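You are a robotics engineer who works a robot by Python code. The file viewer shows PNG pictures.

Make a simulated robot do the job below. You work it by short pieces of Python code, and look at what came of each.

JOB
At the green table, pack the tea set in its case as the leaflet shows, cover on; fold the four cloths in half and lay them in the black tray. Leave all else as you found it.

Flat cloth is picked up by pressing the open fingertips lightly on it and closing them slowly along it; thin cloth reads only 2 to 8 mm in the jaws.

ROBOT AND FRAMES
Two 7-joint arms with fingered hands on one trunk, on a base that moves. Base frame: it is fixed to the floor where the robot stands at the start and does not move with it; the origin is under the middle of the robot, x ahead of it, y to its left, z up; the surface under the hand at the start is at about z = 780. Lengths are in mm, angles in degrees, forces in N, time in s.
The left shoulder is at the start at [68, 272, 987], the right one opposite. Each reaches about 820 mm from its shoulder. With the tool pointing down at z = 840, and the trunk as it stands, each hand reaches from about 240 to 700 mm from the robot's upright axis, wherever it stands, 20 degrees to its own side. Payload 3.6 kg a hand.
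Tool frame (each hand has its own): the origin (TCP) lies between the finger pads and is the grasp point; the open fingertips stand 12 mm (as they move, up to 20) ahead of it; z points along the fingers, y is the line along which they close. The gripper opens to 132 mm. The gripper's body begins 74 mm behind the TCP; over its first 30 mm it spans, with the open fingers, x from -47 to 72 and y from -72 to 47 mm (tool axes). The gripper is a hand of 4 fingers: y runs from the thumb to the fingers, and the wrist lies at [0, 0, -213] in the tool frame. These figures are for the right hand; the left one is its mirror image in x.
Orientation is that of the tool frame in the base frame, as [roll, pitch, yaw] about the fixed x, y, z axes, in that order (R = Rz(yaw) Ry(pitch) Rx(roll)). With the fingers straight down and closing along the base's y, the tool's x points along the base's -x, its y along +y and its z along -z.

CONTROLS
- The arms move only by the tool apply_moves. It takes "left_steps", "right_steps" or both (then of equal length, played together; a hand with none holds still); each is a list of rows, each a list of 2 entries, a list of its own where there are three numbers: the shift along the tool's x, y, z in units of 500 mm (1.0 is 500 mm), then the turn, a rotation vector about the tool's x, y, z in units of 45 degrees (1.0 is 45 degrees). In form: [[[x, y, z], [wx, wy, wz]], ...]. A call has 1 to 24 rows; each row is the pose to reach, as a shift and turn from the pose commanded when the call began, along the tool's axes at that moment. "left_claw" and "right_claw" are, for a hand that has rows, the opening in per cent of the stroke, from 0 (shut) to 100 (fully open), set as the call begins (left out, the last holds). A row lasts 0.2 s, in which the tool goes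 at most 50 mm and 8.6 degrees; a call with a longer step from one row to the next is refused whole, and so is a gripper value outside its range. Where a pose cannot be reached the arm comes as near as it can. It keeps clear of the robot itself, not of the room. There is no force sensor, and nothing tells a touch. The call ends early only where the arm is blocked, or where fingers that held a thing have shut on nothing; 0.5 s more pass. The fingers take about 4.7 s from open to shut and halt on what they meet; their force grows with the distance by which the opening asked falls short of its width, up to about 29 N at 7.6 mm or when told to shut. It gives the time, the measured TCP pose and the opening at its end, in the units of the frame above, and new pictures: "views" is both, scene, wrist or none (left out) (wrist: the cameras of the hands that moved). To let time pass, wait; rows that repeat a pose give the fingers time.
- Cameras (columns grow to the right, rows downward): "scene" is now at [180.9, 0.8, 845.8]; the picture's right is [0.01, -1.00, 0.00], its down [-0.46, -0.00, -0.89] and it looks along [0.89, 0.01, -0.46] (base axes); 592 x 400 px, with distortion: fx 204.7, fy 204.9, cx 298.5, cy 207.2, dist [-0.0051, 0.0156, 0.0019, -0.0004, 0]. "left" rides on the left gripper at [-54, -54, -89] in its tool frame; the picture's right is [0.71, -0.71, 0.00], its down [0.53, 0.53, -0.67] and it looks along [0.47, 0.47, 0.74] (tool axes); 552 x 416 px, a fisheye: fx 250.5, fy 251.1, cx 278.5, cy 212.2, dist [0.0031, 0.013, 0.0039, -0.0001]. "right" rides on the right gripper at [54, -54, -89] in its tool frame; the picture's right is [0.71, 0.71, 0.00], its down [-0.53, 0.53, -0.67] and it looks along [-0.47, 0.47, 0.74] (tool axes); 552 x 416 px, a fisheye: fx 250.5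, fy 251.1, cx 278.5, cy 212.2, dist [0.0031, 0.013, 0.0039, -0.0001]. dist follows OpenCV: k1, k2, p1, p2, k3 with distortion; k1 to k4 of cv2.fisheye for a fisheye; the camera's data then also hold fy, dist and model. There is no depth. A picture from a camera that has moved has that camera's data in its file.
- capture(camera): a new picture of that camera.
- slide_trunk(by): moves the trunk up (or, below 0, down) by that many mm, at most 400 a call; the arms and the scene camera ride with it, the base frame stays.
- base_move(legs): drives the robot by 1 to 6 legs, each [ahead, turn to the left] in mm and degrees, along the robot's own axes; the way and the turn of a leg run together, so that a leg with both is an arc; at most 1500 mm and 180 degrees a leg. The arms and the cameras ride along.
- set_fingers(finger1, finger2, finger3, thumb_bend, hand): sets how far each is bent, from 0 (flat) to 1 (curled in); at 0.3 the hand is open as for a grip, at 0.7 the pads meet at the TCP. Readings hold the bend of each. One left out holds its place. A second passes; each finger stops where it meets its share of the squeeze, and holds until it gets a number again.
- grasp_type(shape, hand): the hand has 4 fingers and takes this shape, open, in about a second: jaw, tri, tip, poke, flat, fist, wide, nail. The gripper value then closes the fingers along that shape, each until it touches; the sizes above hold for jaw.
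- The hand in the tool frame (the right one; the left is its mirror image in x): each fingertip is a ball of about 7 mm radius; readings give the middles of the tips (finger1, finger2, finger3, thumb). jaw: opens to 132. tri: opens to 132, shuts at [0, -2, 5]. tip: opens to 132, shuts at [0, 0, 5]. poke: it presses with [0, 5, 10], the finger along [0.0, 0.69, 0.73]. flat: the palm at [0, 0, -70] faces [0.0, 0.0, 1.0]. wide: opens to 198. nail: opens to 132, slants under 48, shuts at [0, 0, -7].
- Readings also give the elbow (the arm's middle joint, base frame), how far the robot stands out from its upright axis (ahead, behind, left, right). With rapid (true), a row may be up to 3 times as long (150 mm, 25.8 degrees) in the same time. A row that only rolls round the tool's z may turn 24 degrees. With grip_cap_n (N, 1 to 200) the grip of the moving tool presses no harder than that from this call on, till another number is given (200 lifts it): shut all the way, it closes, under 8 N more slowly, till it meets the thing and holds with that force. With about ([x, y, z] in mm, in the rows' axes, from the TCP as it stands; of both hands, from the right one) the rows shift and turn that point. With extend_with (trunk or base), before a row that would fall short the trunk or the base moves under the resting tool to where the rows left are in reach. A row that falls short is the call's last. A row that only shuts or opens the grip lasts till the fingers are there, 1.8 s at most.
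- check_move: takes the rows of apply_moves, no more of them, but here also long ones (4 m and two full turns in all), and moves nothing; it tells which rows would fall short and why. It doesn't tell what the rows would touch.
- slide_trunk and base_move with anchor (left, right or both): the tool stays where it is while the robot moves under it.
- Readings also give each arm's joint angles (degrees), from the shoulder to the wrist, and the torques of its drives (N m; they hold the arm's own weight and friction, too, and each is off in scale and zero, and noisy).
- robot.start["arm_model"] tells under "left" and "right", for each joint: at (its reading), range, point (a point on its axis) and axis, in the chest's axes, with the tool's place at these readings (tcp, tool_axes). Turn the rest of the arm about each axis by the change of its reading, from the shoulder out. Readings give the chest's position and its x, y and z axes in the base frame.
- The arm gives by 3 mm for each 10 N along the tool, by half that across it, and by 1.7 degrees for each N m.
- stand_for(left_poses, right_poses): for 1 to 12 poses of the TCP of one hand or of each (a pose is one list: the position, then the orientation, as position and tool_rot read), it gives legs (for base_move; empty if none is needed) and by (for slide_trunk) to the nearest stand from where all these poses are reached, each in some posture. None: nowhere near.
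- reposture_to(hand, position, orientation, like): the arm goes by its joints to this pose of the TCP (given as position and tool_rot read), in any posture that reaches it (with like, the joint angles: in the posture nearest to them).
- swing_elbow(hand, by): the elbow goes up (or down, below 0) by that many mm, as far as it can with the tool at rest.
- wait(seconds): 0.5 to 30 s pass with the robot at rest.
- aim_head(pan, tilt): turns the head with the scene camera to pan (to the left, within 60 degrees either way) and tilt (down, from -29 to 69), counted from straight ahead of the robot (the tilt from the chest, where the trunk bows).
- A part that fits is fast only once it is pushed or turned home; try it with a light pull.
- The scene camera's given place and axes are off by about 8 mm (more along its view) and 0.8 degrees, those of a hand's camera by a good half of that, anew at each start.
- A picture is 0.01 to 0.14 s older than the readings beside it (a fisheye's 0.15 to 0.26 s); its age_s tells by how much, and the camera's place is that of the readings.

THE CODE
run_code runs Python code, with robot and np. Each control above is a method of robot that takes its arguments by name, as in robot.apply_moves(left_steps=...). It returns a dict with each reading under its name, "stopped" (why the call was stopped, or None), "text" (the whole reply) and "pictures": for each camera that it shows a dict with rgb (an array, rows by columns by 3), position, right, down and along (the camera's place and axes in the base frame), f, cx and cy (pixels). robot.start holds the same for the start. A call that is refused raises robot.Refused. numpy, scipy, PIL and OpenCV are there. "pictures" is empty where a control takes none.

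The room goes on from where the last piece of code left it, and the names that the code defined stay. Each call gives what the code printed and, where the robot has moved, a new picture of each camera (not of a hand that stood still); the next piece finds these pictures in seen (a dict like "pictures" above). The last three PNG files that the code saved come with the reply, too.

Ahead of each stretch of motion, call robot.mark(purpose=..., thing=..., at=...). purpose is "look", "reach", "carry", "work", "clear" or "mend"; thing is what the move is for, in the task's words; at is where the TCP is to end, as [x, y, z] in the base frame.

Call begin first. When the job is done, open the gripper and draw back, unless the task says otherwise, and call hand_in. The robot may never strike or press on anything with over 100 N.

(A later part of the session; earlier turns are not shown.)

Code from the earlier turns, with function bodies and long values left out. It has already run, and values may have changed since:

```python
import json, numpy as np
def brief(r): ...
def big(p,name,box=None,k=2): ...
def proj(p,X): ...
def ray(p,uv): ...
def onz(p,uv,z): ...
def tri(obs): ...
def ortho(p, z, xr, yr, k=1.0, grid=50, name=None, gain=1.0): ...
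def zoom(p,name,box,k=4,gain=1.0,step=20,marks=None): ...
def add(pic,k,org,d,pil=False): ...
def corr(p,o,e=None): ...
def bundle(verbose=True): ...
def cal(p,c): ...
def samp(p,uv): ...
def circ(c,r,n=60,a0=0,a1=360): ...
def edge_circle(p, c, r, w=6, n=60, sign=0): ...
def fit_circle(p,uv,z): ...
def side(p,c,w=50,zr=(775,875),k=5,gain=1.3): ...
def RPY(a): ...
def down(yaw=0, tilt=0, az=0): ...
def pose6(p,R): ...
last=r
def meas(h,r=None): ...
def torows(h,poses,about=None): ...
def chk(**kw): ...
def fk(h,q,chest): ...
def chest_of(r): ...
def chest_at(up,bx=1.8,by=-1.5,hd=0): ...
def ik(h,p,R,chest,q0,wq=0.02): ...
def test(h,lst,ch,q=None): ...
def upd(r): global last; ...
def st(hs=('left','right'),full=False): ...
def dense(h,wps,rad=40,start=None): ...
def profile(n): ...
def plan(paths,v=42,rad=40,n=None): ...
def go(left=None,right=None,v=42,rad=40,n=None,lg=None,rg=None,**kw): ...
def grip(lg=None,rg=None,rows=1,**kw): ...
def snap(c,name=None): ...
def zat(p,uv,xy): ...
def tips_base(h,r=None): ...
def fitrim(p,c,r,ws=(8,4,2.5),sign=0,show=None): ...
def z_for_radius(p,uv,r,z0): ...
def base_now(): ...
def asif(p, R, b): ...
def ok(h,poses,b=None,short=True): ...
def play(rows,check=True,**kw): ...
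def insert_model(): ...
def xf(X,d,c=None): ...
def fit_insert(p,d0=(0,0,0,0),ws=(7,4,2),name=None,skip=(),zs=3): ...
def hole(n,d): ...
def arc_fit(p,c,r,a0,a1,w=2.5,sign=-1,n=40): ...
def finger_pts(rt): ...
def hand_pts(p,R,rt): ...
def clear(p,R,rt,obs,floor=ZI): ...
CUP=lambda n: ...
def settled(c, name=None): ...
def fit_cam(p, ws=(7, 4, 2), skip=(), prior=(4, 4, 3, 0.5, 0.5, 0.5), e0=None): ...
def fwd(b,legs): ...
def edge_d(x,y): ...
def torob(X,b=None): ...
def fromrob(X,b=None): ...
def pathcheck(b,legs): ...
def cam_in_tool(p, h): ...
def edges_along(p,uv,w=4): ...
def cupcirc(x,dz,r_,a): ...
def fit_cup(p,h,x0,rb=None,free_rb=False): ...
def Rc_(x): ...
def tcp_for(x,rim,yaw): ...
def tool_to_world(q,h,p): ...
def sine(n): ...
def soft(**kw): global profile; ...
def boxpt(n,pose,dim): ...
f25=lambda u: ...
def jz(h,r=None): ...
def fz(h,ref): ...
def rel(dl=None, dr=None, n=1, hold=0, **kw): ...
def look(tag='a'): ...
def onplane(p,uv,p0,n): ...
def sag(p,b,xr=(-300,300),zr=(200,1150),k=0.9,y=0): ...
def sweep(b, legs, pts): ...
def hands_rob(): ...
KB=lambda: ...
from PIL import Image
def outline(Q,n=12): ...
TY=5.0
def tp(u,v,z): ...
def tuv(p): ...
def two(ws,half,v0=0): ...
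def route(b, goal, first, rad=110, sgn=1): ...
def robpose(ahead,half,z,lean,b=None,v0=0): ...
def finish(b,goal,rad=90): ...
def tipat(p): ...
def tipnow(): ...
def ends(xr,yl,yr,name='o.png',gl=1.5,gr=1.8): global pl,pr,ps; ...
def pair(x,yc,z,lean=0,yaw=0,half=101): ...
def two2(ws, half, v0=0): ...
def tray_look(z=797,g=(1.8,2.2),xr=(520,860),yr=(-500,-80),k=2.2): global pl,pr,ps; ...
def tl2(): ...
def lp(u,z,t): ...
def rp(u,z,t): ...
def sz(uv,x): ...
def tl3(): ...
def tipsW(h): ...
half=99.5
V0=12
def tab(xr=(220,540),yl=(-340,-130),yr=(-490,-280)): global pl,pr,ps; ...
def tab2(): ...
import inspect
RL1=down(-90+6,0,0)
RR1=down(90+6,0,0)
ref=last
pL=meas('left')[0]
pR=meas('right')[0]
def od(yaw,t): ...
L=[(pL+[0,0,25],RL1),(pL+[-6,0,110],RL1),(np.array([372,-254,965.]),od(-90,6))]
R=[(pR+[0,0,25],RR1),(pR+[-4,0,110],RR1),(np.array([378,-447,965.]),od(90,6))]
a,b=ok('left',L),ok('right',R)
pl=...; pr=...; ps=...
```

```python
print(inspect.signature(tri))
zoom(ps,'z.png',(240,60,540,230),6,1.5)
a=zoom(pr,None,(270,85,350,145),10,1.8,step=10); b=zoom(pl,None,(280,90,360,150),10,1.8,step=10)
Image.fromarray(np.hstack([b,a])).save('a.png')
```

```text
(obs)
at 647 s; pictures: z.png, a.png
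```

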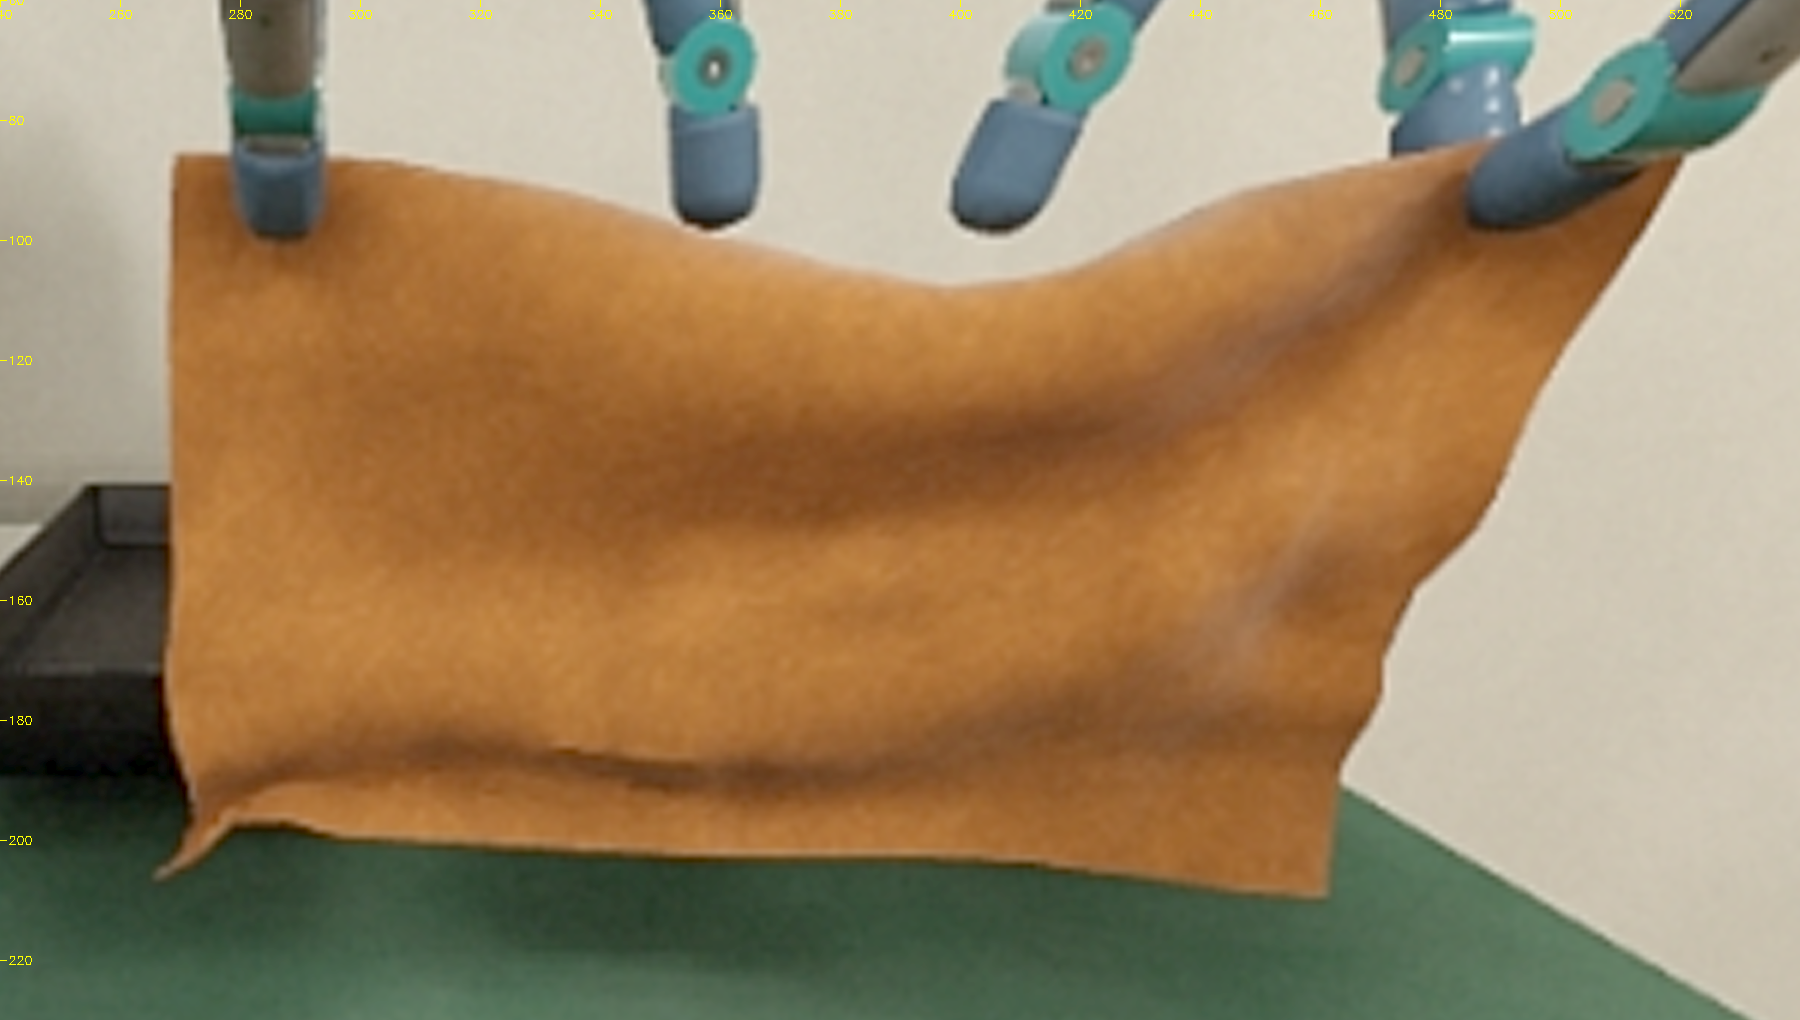

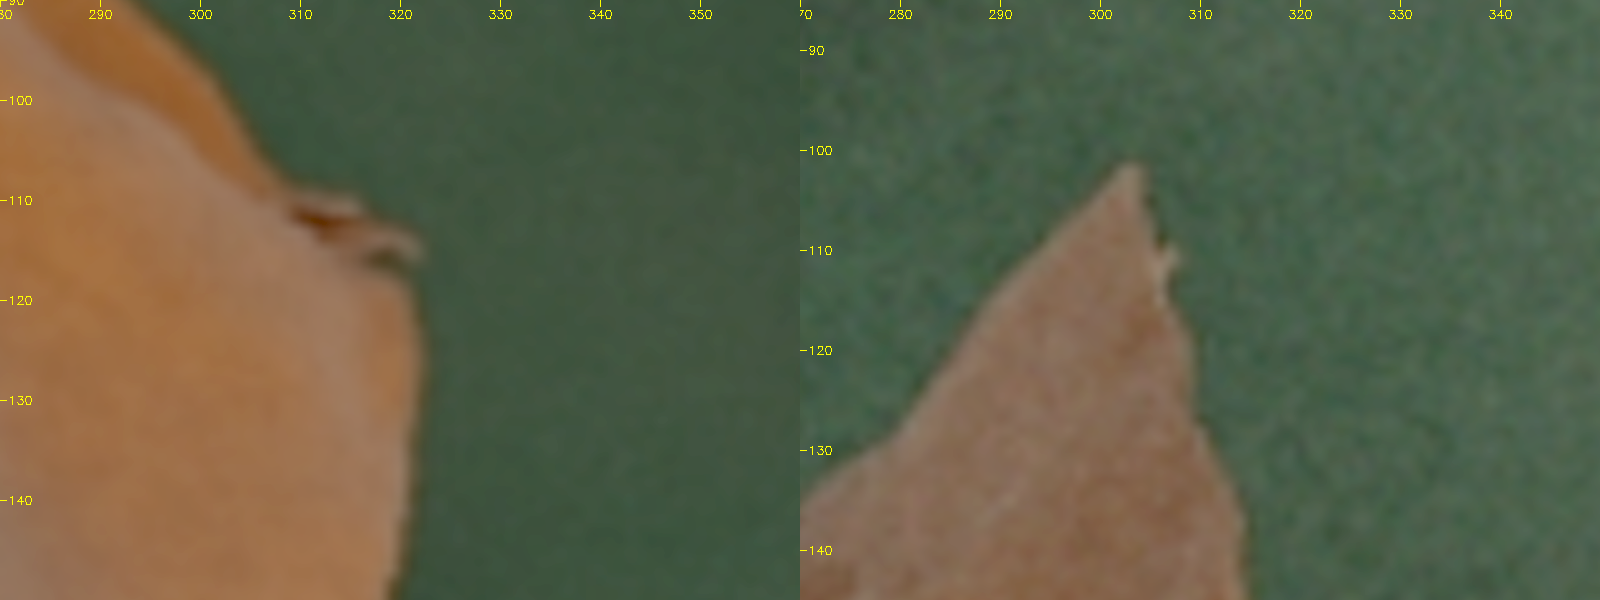

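```python
print(tri([(ps,(266,206.5)),(pl,(322,115.5))]))
print(tri([(ps,(461,209.5)),(pr,(308,110.5))]))
print(tri([(ps,(520,86)),(pr,(331,187))]))
print(tri([(ps,(269.5,86)),(pl,(312,226))]))
print(TY)
```

```text
(array([ 363.21874231, -221.5198797 ,  822.26292307]), [array([0.3, 0.1]), array([0.2, 0.3])])
(array([ 372.5208611 , -466.85944491,  830.60618762]), [array([-5.5, -1.4]), array([6.2, 0. ])])
(array([ 369.77585683, -469.79440905,  962.65444671]), [array([-4. ,  0.6]), array([5.3, 0.5])])
(array([ 372.2685299 , -233.74861825,  964.82110604]), [array([0.4, 0.4]), array([0.6, 0.9])])
5.0
at 647 s; pictures: none, as the robot has not moved
```

```python
def lpo(u,z,t,v=None,d=5): return (tp(u,V0+half if v is None else v,z),down(TY-90+d,t,TY))
def rpo(u,z,t,v=None,d=5): return (tp(u,V0-half if v is None else v,z),down(TY+90+d,t,TY))
V0=12; half=98.5
print(tuv(meas('left')[0]),tuv(meas('right')[0]))
b=base_now(); b2=fwd(b,[[110,0]])[-1]; print(b2)
WL=[(-130,992,10),(20,990,28),(116,962,45)]
print(ok('left',[lpo(*w) for w in WL],b=b2)); print(ok('right',[rpo(*w) for w in WL],b=b2))
robot.mark(purpose="carry",thing="orange cloth",at=tp(116,V0+half,962).tolist())
r=upd(robot.base_move(legs=[[110,0]])); st()
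print(ok('left',[lpo(*w) for w in WL])); print(ok('right',[rpo(*w) for w in WL]))
```

```text
[-298.    82.9] [-308.6 -109.6]
[  51.375014   -301.16588103    5.6       ]
every row is in reach
every row is in reach
left [483.8, -242.5, 963.5] [174.1, -0.1, 96.0] gap 7.9 q [106.0, 32.0, -74.0, 95.0, -81.0, 90.0, -94.0] elbow [380.0, 33.0, 1166.0]
right [489.7, -435.6, 964.1] [-174.1, 0.0, -84.1] gap 12.9 q [88.0, 58.0, -57.0, 116.0, 96.0, -100.0, -102.0] elbow [412.0, -716.0, 1118.0]
t 650.1 base [54.7, -299.5, 5.8] chest [72.6, -297.3, 1059.7] out [480.0, 260.0, 360.0, 520.0]
every row is in reach
every row is in reach
at 650 s; pictures: scene, right, left
```

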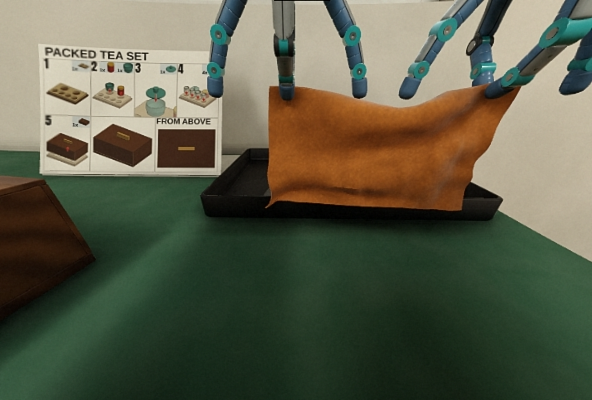

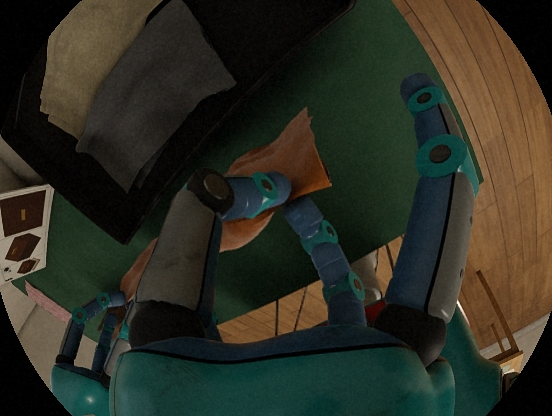

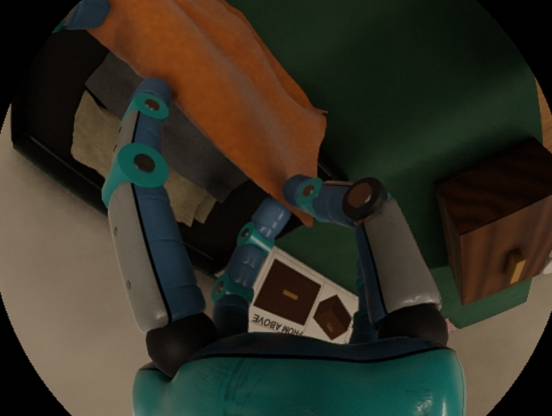

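```python
half=98
L=[lpo(-170,992,8,v=88)]+[lpo(*w) for w in [(-90,998,14),(20,990,28),(114,962,45)]]
R=[rpo(-176,992,8,v=-106)]+[rpo(*w) for w in [(-90,998,14),(20,990,28),(114,962,45)]]
r=soft(left=L,right=R,v=30,rad=40)
r=upd(robot.wait(seconds=0.8))
st(full=True)
tray_look(); zoom(ps,'s.png',(190,40,470,230),6,1.5)
Image.fromarray(np.hstack([zoom(g,None,(100,20,460,330),2.6,1.8) for g in (pl,pr)])).save('a.png')
```

```text
left [778.3, -192.2, 963.8] [134.9, 3.6, 98.8] gap 7.9 q [103.0, 18.0, -84.0, 45.0, -113.0, 59.0, -117.0] elbow [393.0, -35.0, 1120.0]
   tips [[-75.6, -0.1, 4.2], [-0.8, 7.7, 2.7], [74.8, -0.5, 4.7], [0.0, -4.1, 3.8]] bend [0.27, 0.7, 0.28, 0.69] tau [17.46, 5.35, 3.89, -1.15, -0.35, -0.2, 0.06]
right [795.6, -387.4, 962.7] [-135.1, -3.4, -81.5] gap 9.3 q [90.0, 37.0, -68.0, 66.0, 54.0, -66.0, -131.0] elbow [448.0, -613.0, 1090.0]
   tips [[75.0, -0.4, 3.7], [0.5, 9.0, 1.9], [-74.8, 0.4, 4.1], [-0.8, -5.0, 3.6]] bend [0.28, 0.7, 0.28, 0.69] tau [16.02, 5.24, 5.81, 0.24, -0.33, 0.33, 0.04]
t 659.1 base [56.7, -294.7, 5.7] chest [70.7, -297.4, 1059.6] out [750.0, 260.0, 340.0, 420.0]
at 659 s; pictures: scene, right, left, o.png, s.png, a.png
```

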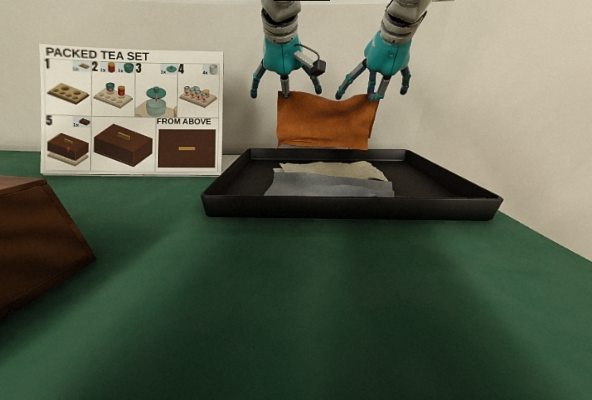

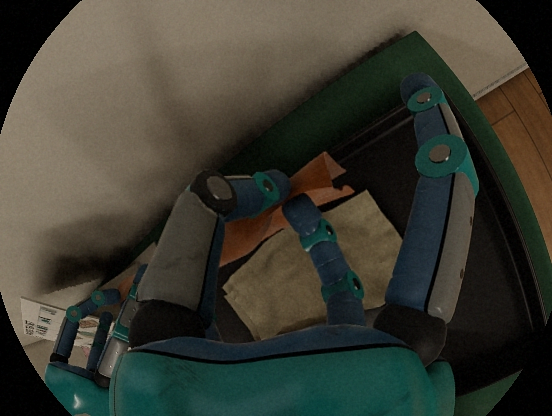

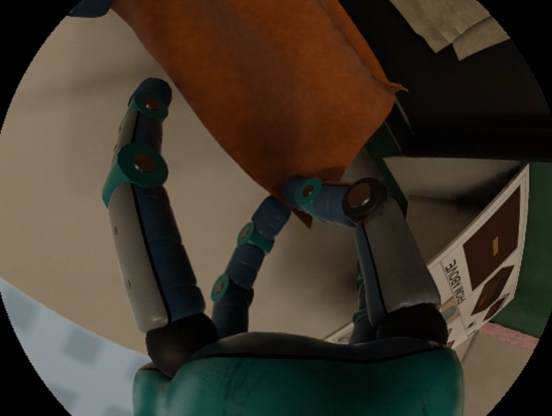

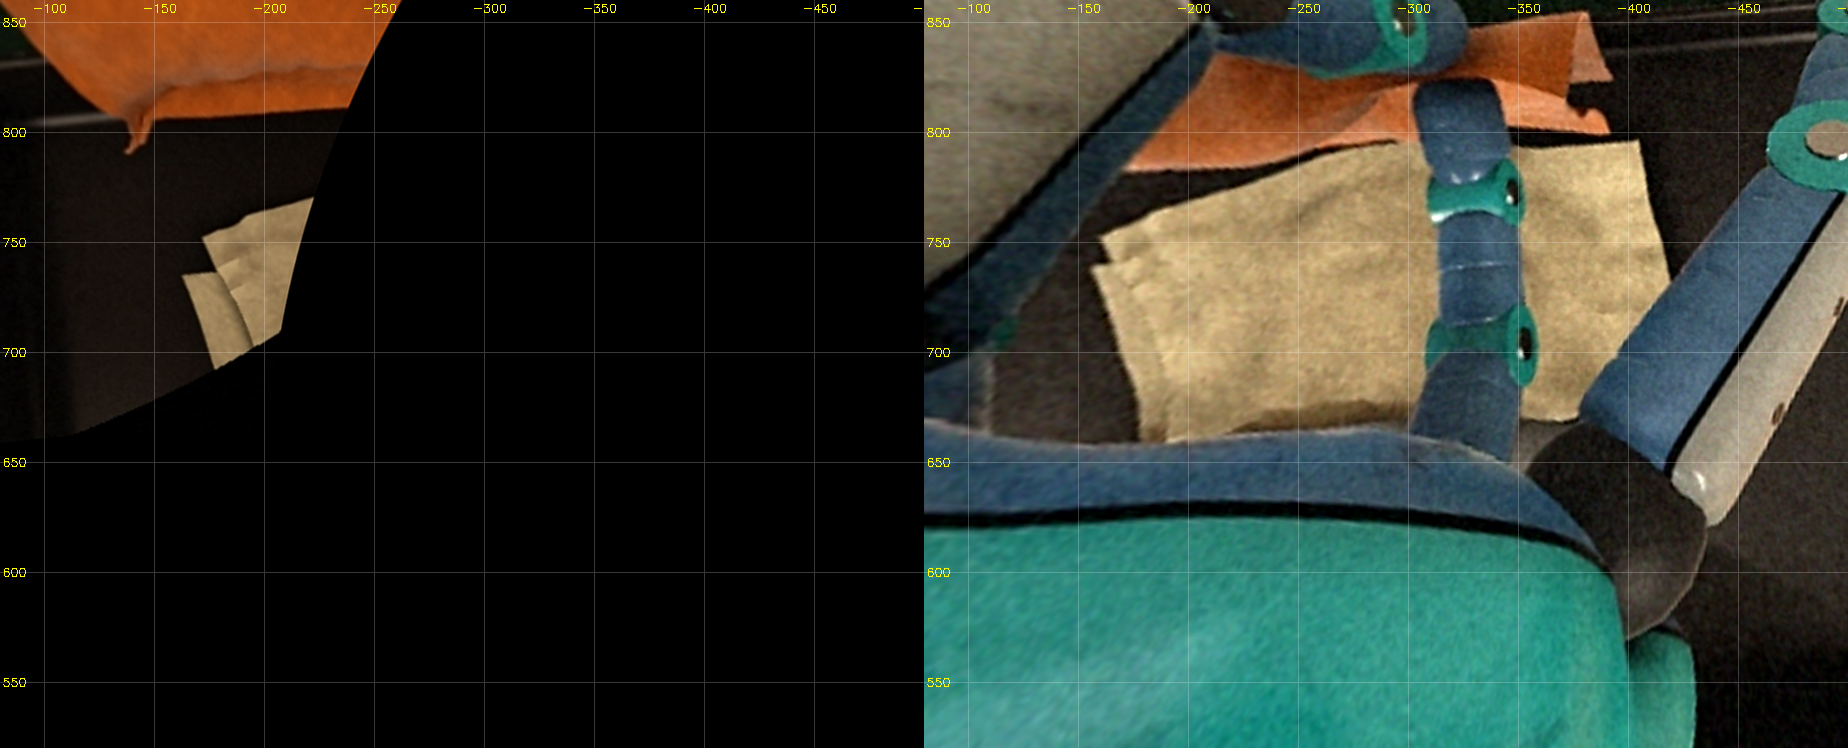

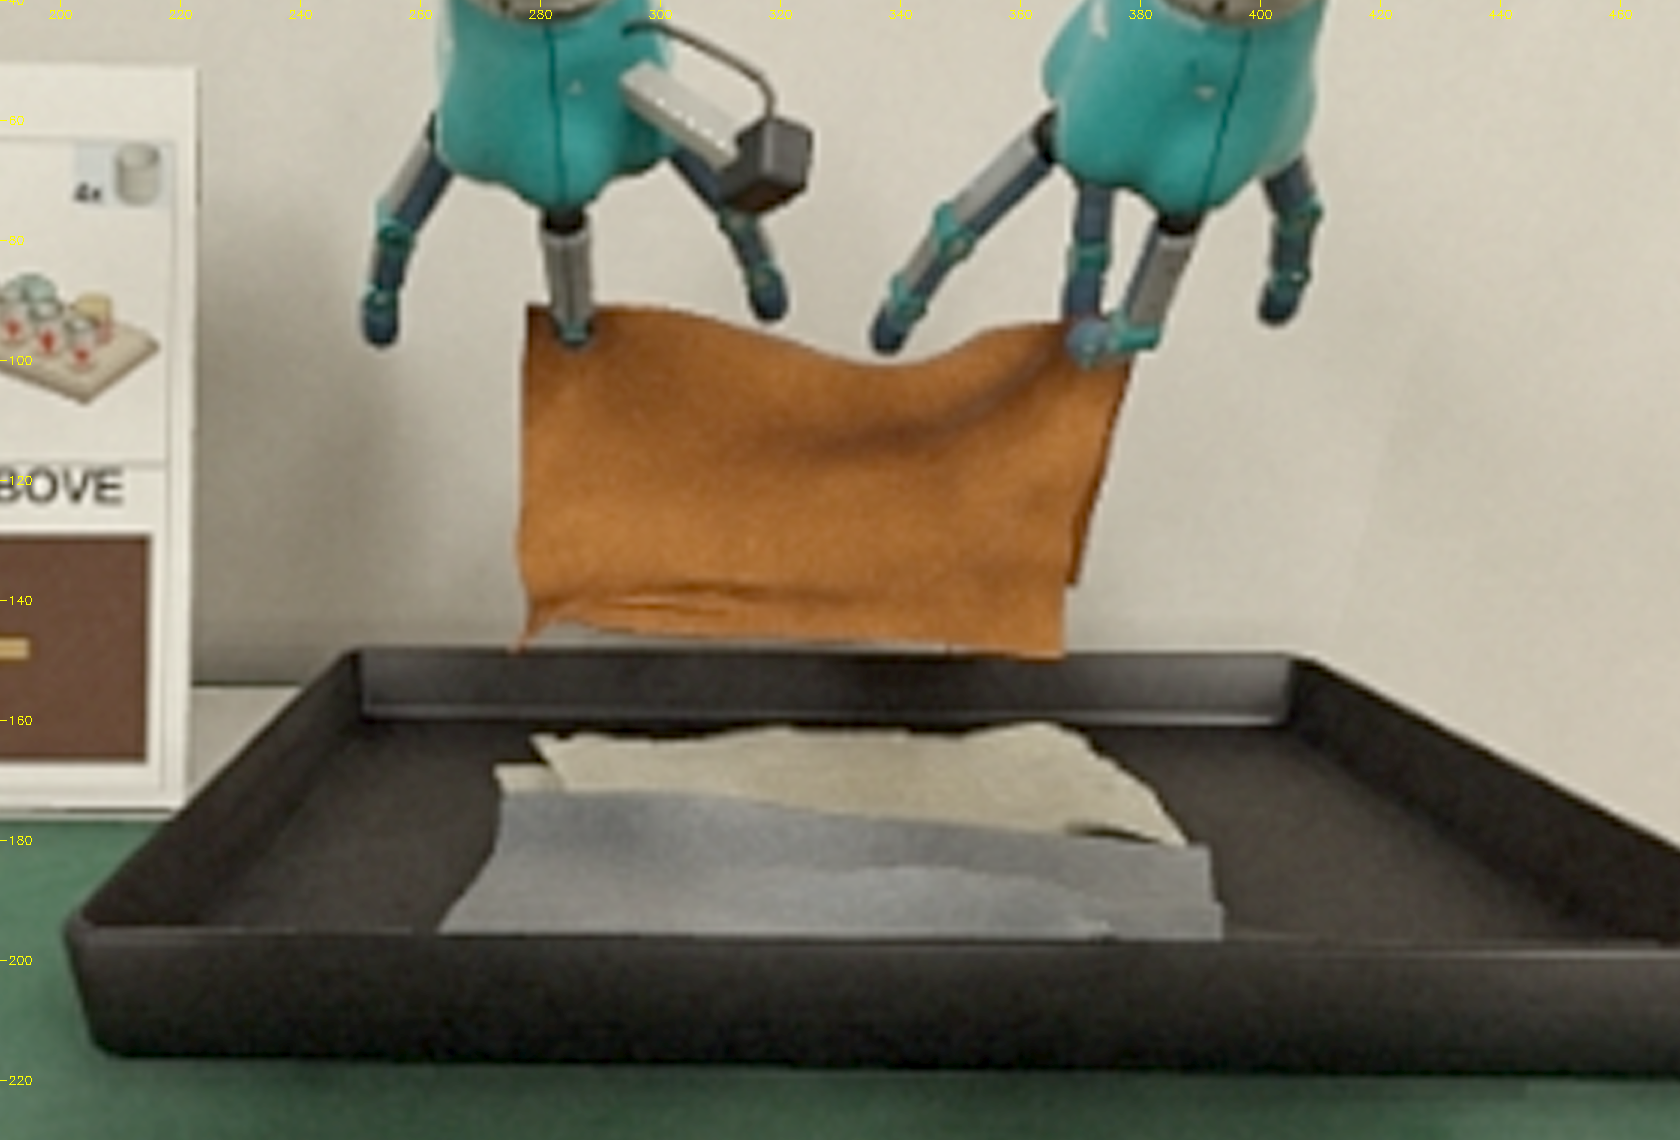

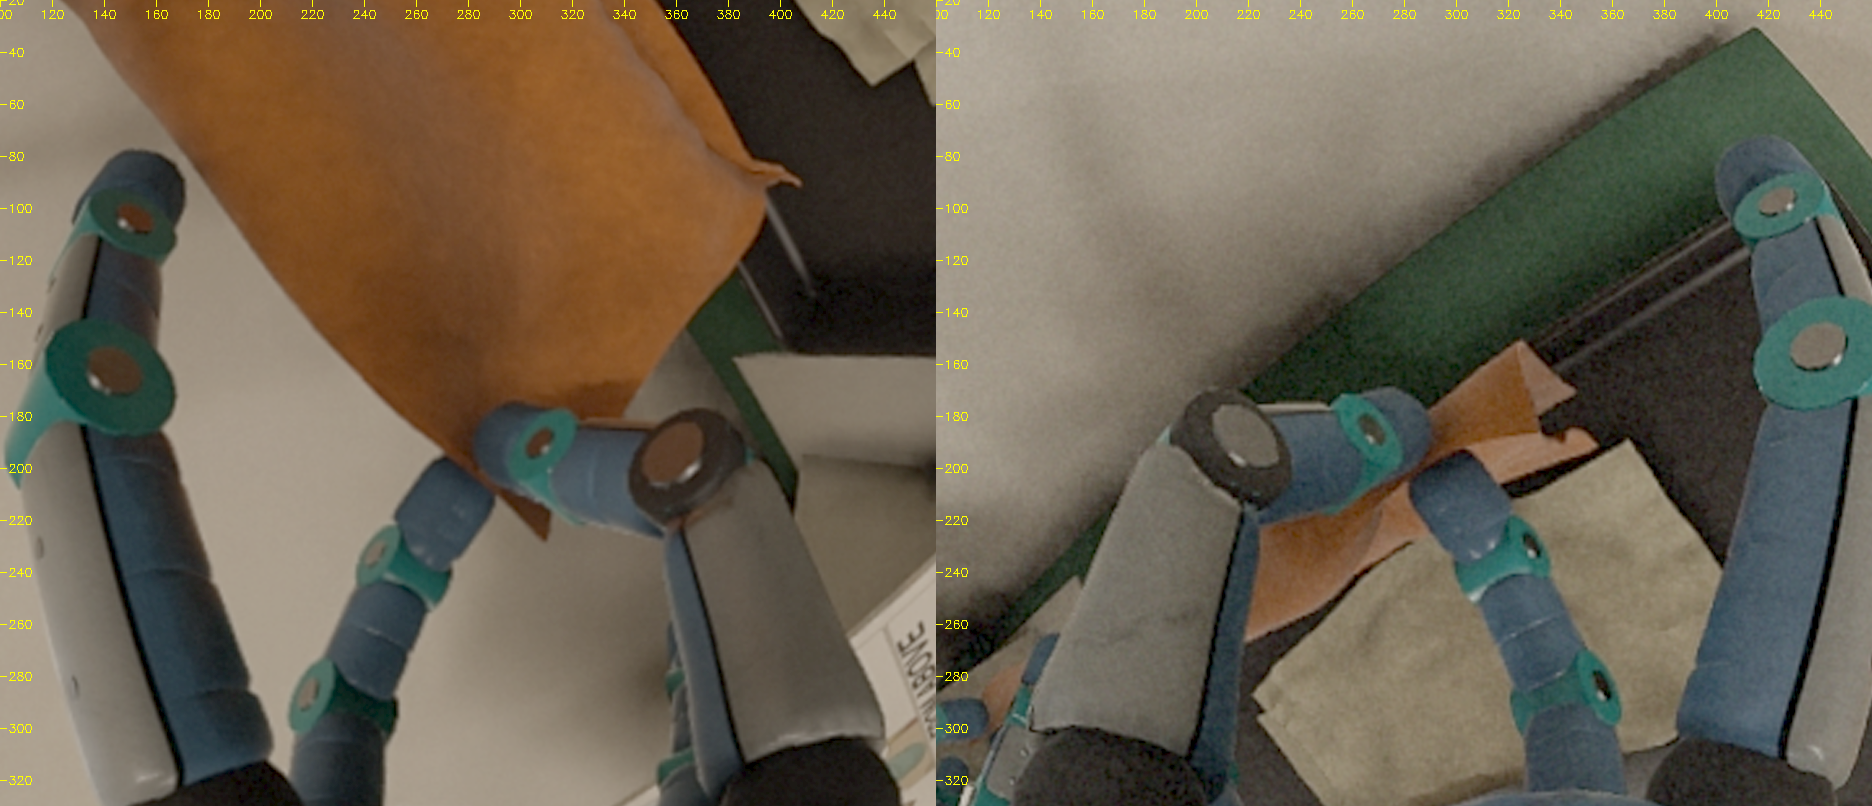

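```python
for nm,o in (('RN',[(ps,(367,149.8)),(pr,(355,193))]),('RF',[(ps,(369.5,137.5)),(pr,(346,171))]),('LN',[(ps,(275,148.5)),(pl,(408,91))]),('RT',[(ps,(379,94)),(pr,(325,151))])):
    X,e=tri(o); print(nm,np.round(X),tuv(X),e)
print(tuv(meas('left')[0]),tuv(meas('right')[0]))
```

```text
RN [ 795. -399.  831.] [110.6 -97.8] [array([-0.7, -0.2]), array([ 2. , -0.4])]
RF [ 813. -404.  859.] [ 127.9 -104.7] [array([-0.7, -0.2]), array([ 2. , -0.4])]
LN [ 773. -159.  832.] [109.6 143.5] [array([-0., -0.]), array([-0. , -0.1])]
RT [ 809. -412.  959.] [ 123.7 -112.1] [array([0.6, 0.2]), array([-3. ,  0.7])]
[112.3 109.4] [112.5 -86.5]
at 659 s; pictures: none, as the robot has not moved
```

```python
robot.mark(purpose="carry",thing="orange cloth",at=tp(102,V0+half,900).tolist())
L=[lpo(121,942,45),lpo(120,926,45),lpo(102,908,43),lpo(100,899,42)]
R=[rpo(121,942,45),rpo(120,926,45),rpo(102,910,43),rpo(100,903,42)]
r=soft(left=L,right=R,v=11,rad=5)
r=upd(robot.wait(seconds=0.5))
def lk3():
    tray_look(); zoom(ps,'s.png',(230,60,430,210),8,1.5)
    Image.fromarray(np.hstack([zoom(pl,None,(200,20,500,260),3.2,1.8),zoom(pr,None,(160,90,440,330),3.2,1.8)])).save('a.png')
    print([ (tuv(meas(h)[0]),meas(h)[0][2],last[h+'_finger_gap']) for h in ('left','right')])
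lk3()
```

```text
[(array([ 99.6, 110.7]), np.float64(899.0), 7.9), (array([ 99.5, -85.7]), np.float64(903.4), 9.3)]
at 662 s; pictures: scene, right, left, o.png, s.png, a.png
```

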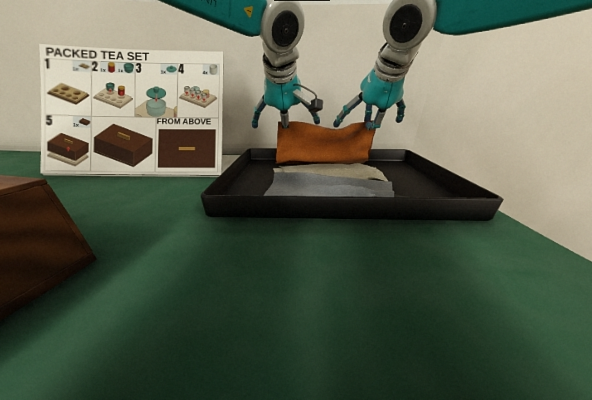

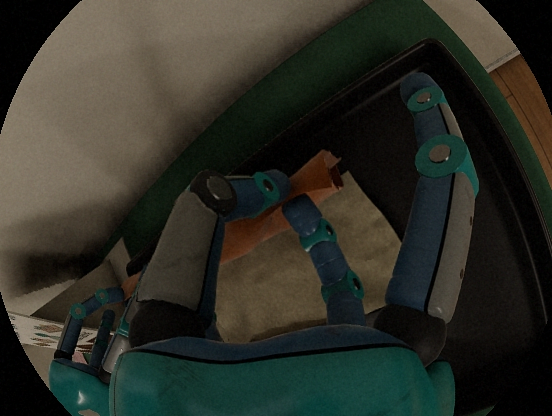

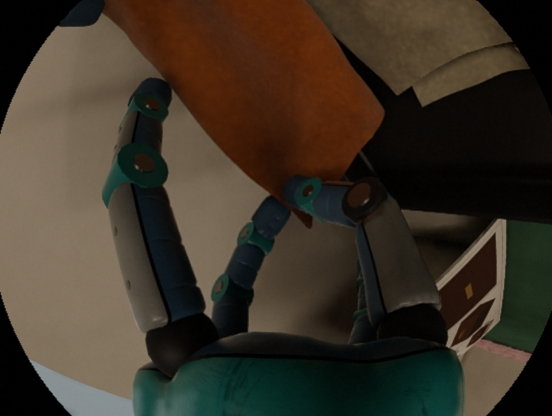

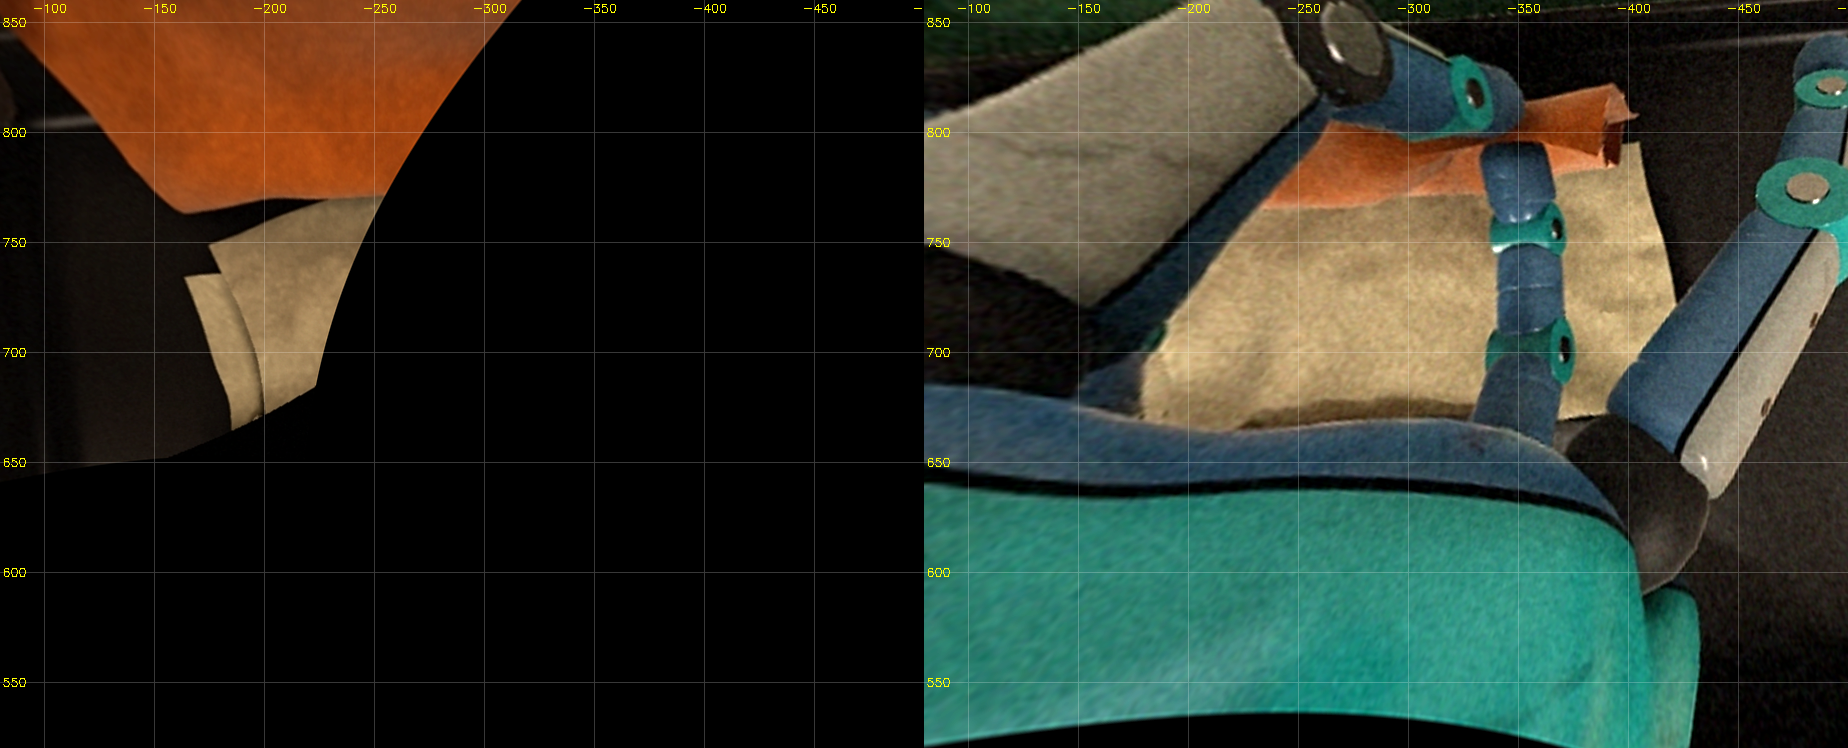

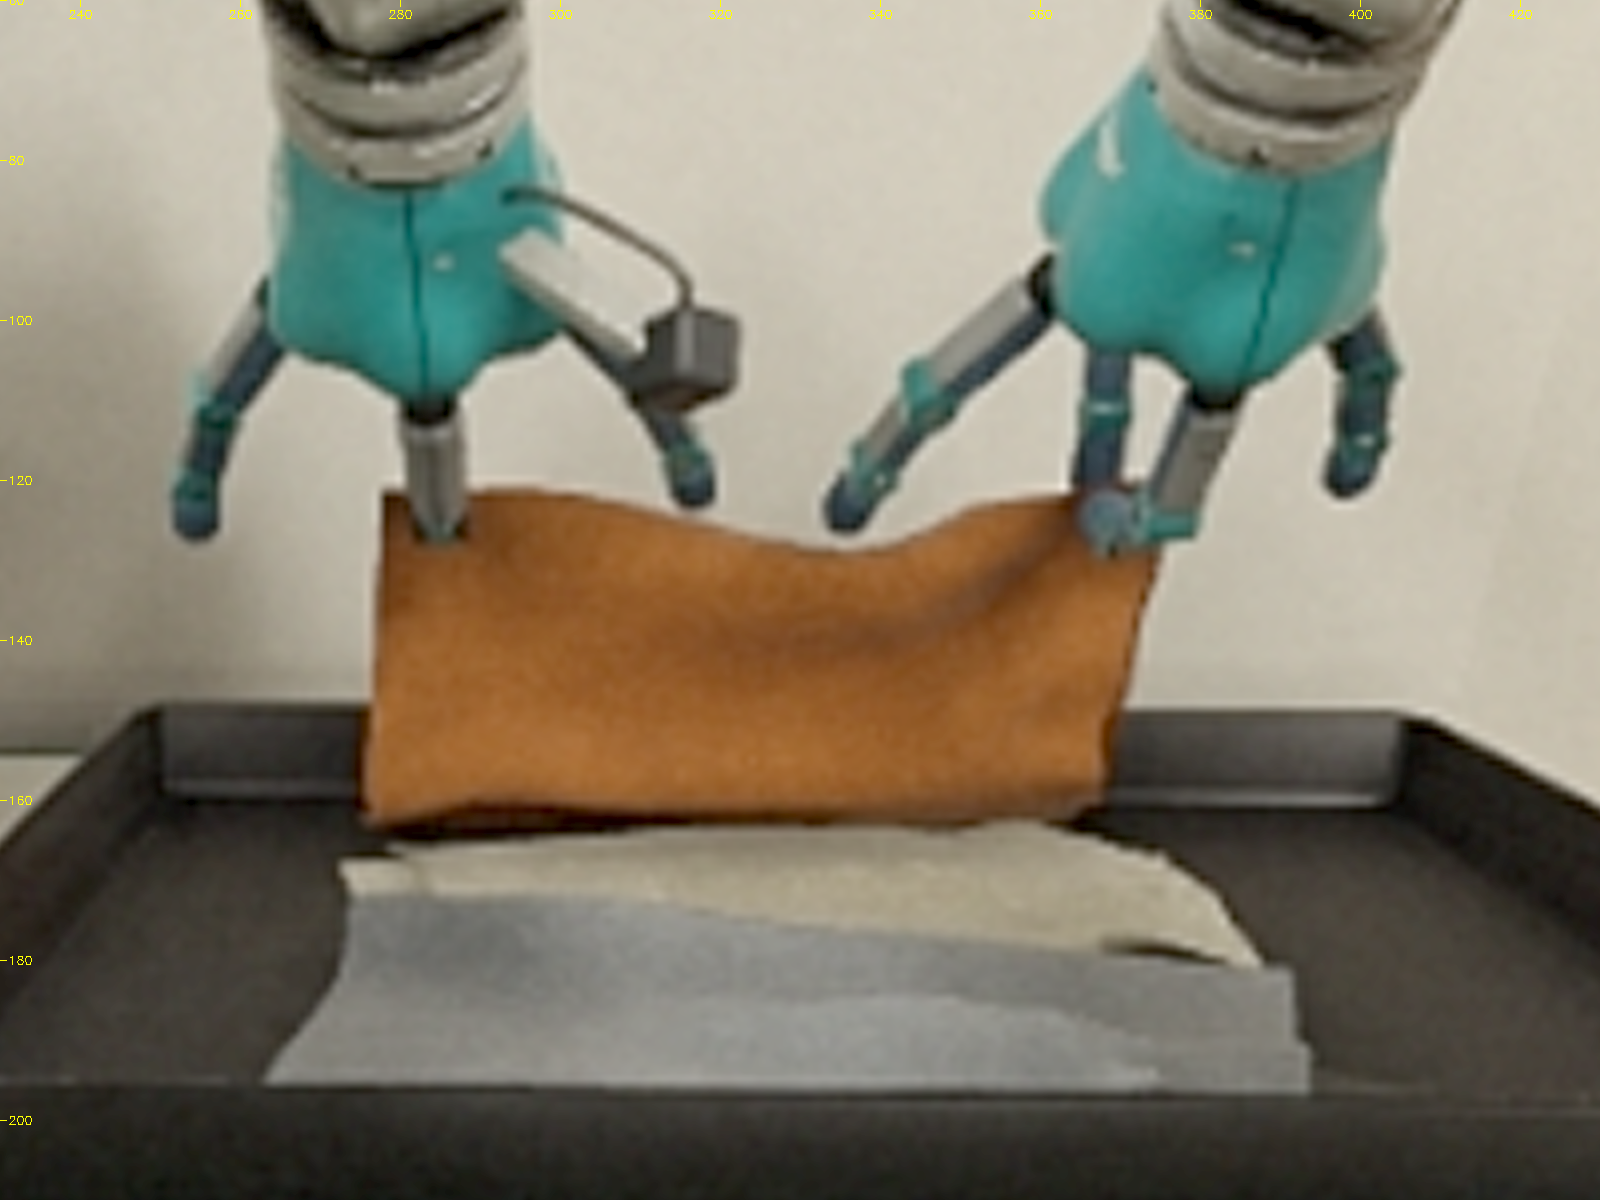

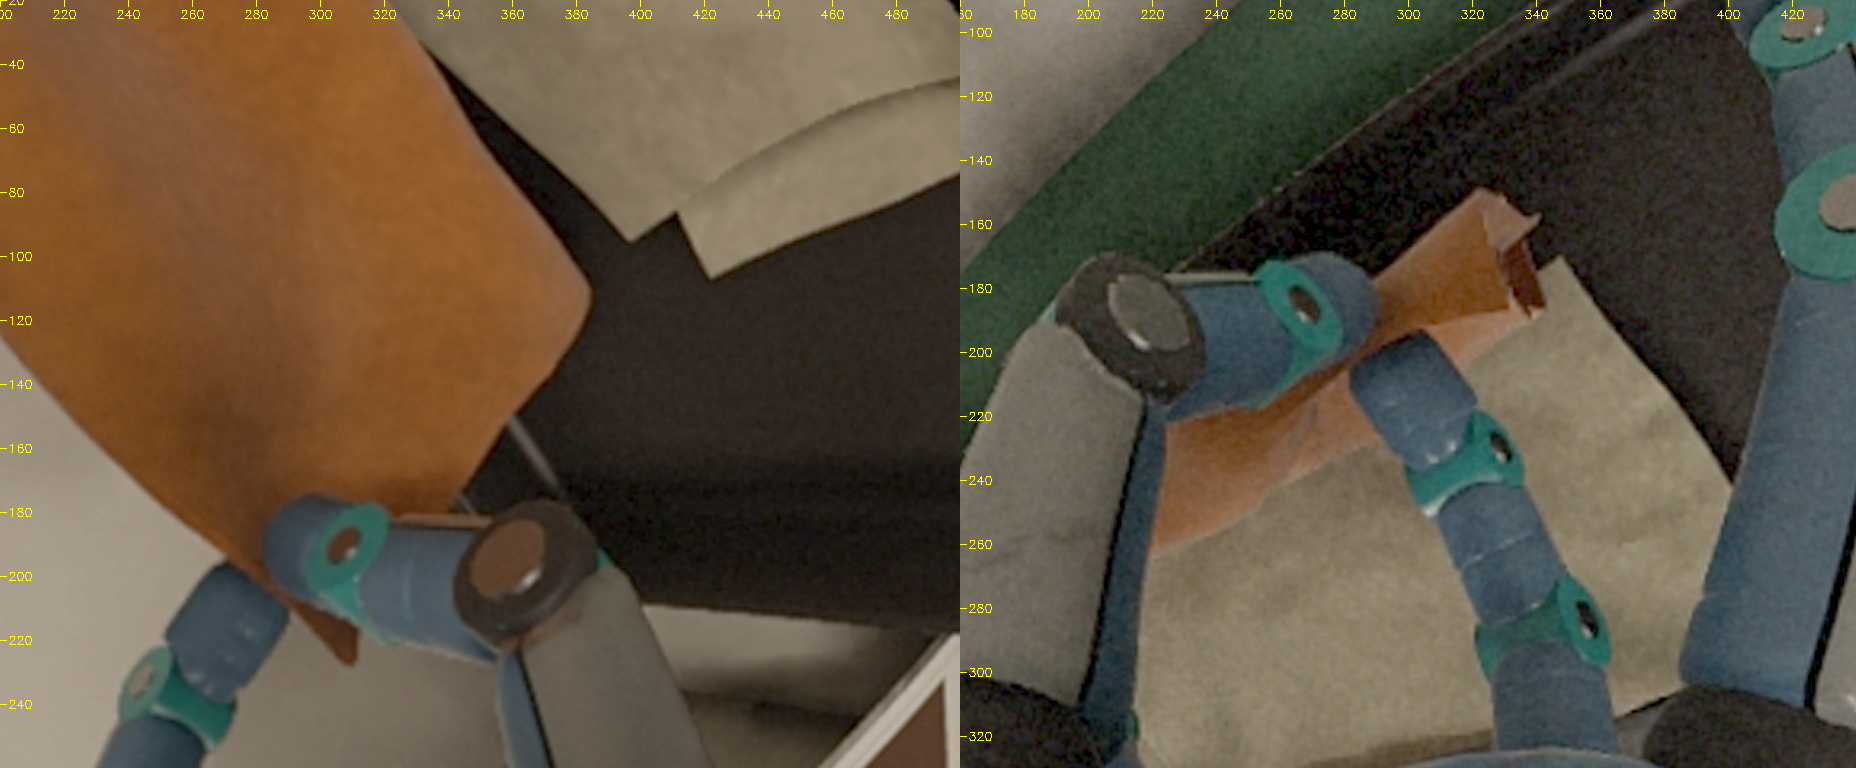

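```python
robot.mark(purpose="carry",thing="orange cloth",at=tp(24,V0+half,822).tolist())
L=[lpo(64,862,32),lpo(24,822,20)]
R=[rpo(59,864,32),rpo(15,822,20)]
print(ok('left',L),ok('right',R))
r=soft(left=L,right=R,v=15,rad=10)
r=upd(robot.wait(seconds=0.5))
lk3()
```

```text
every row is in reach every row is in reach
[(array([ 23.7, 110.2]), np.float64(822.5), 8.0), (array([ 15.7, -86.3]), np.float64(822.7), 9.3)]
at 666 s; pictures: scene, right, left, o.png, s.png, a.png
```

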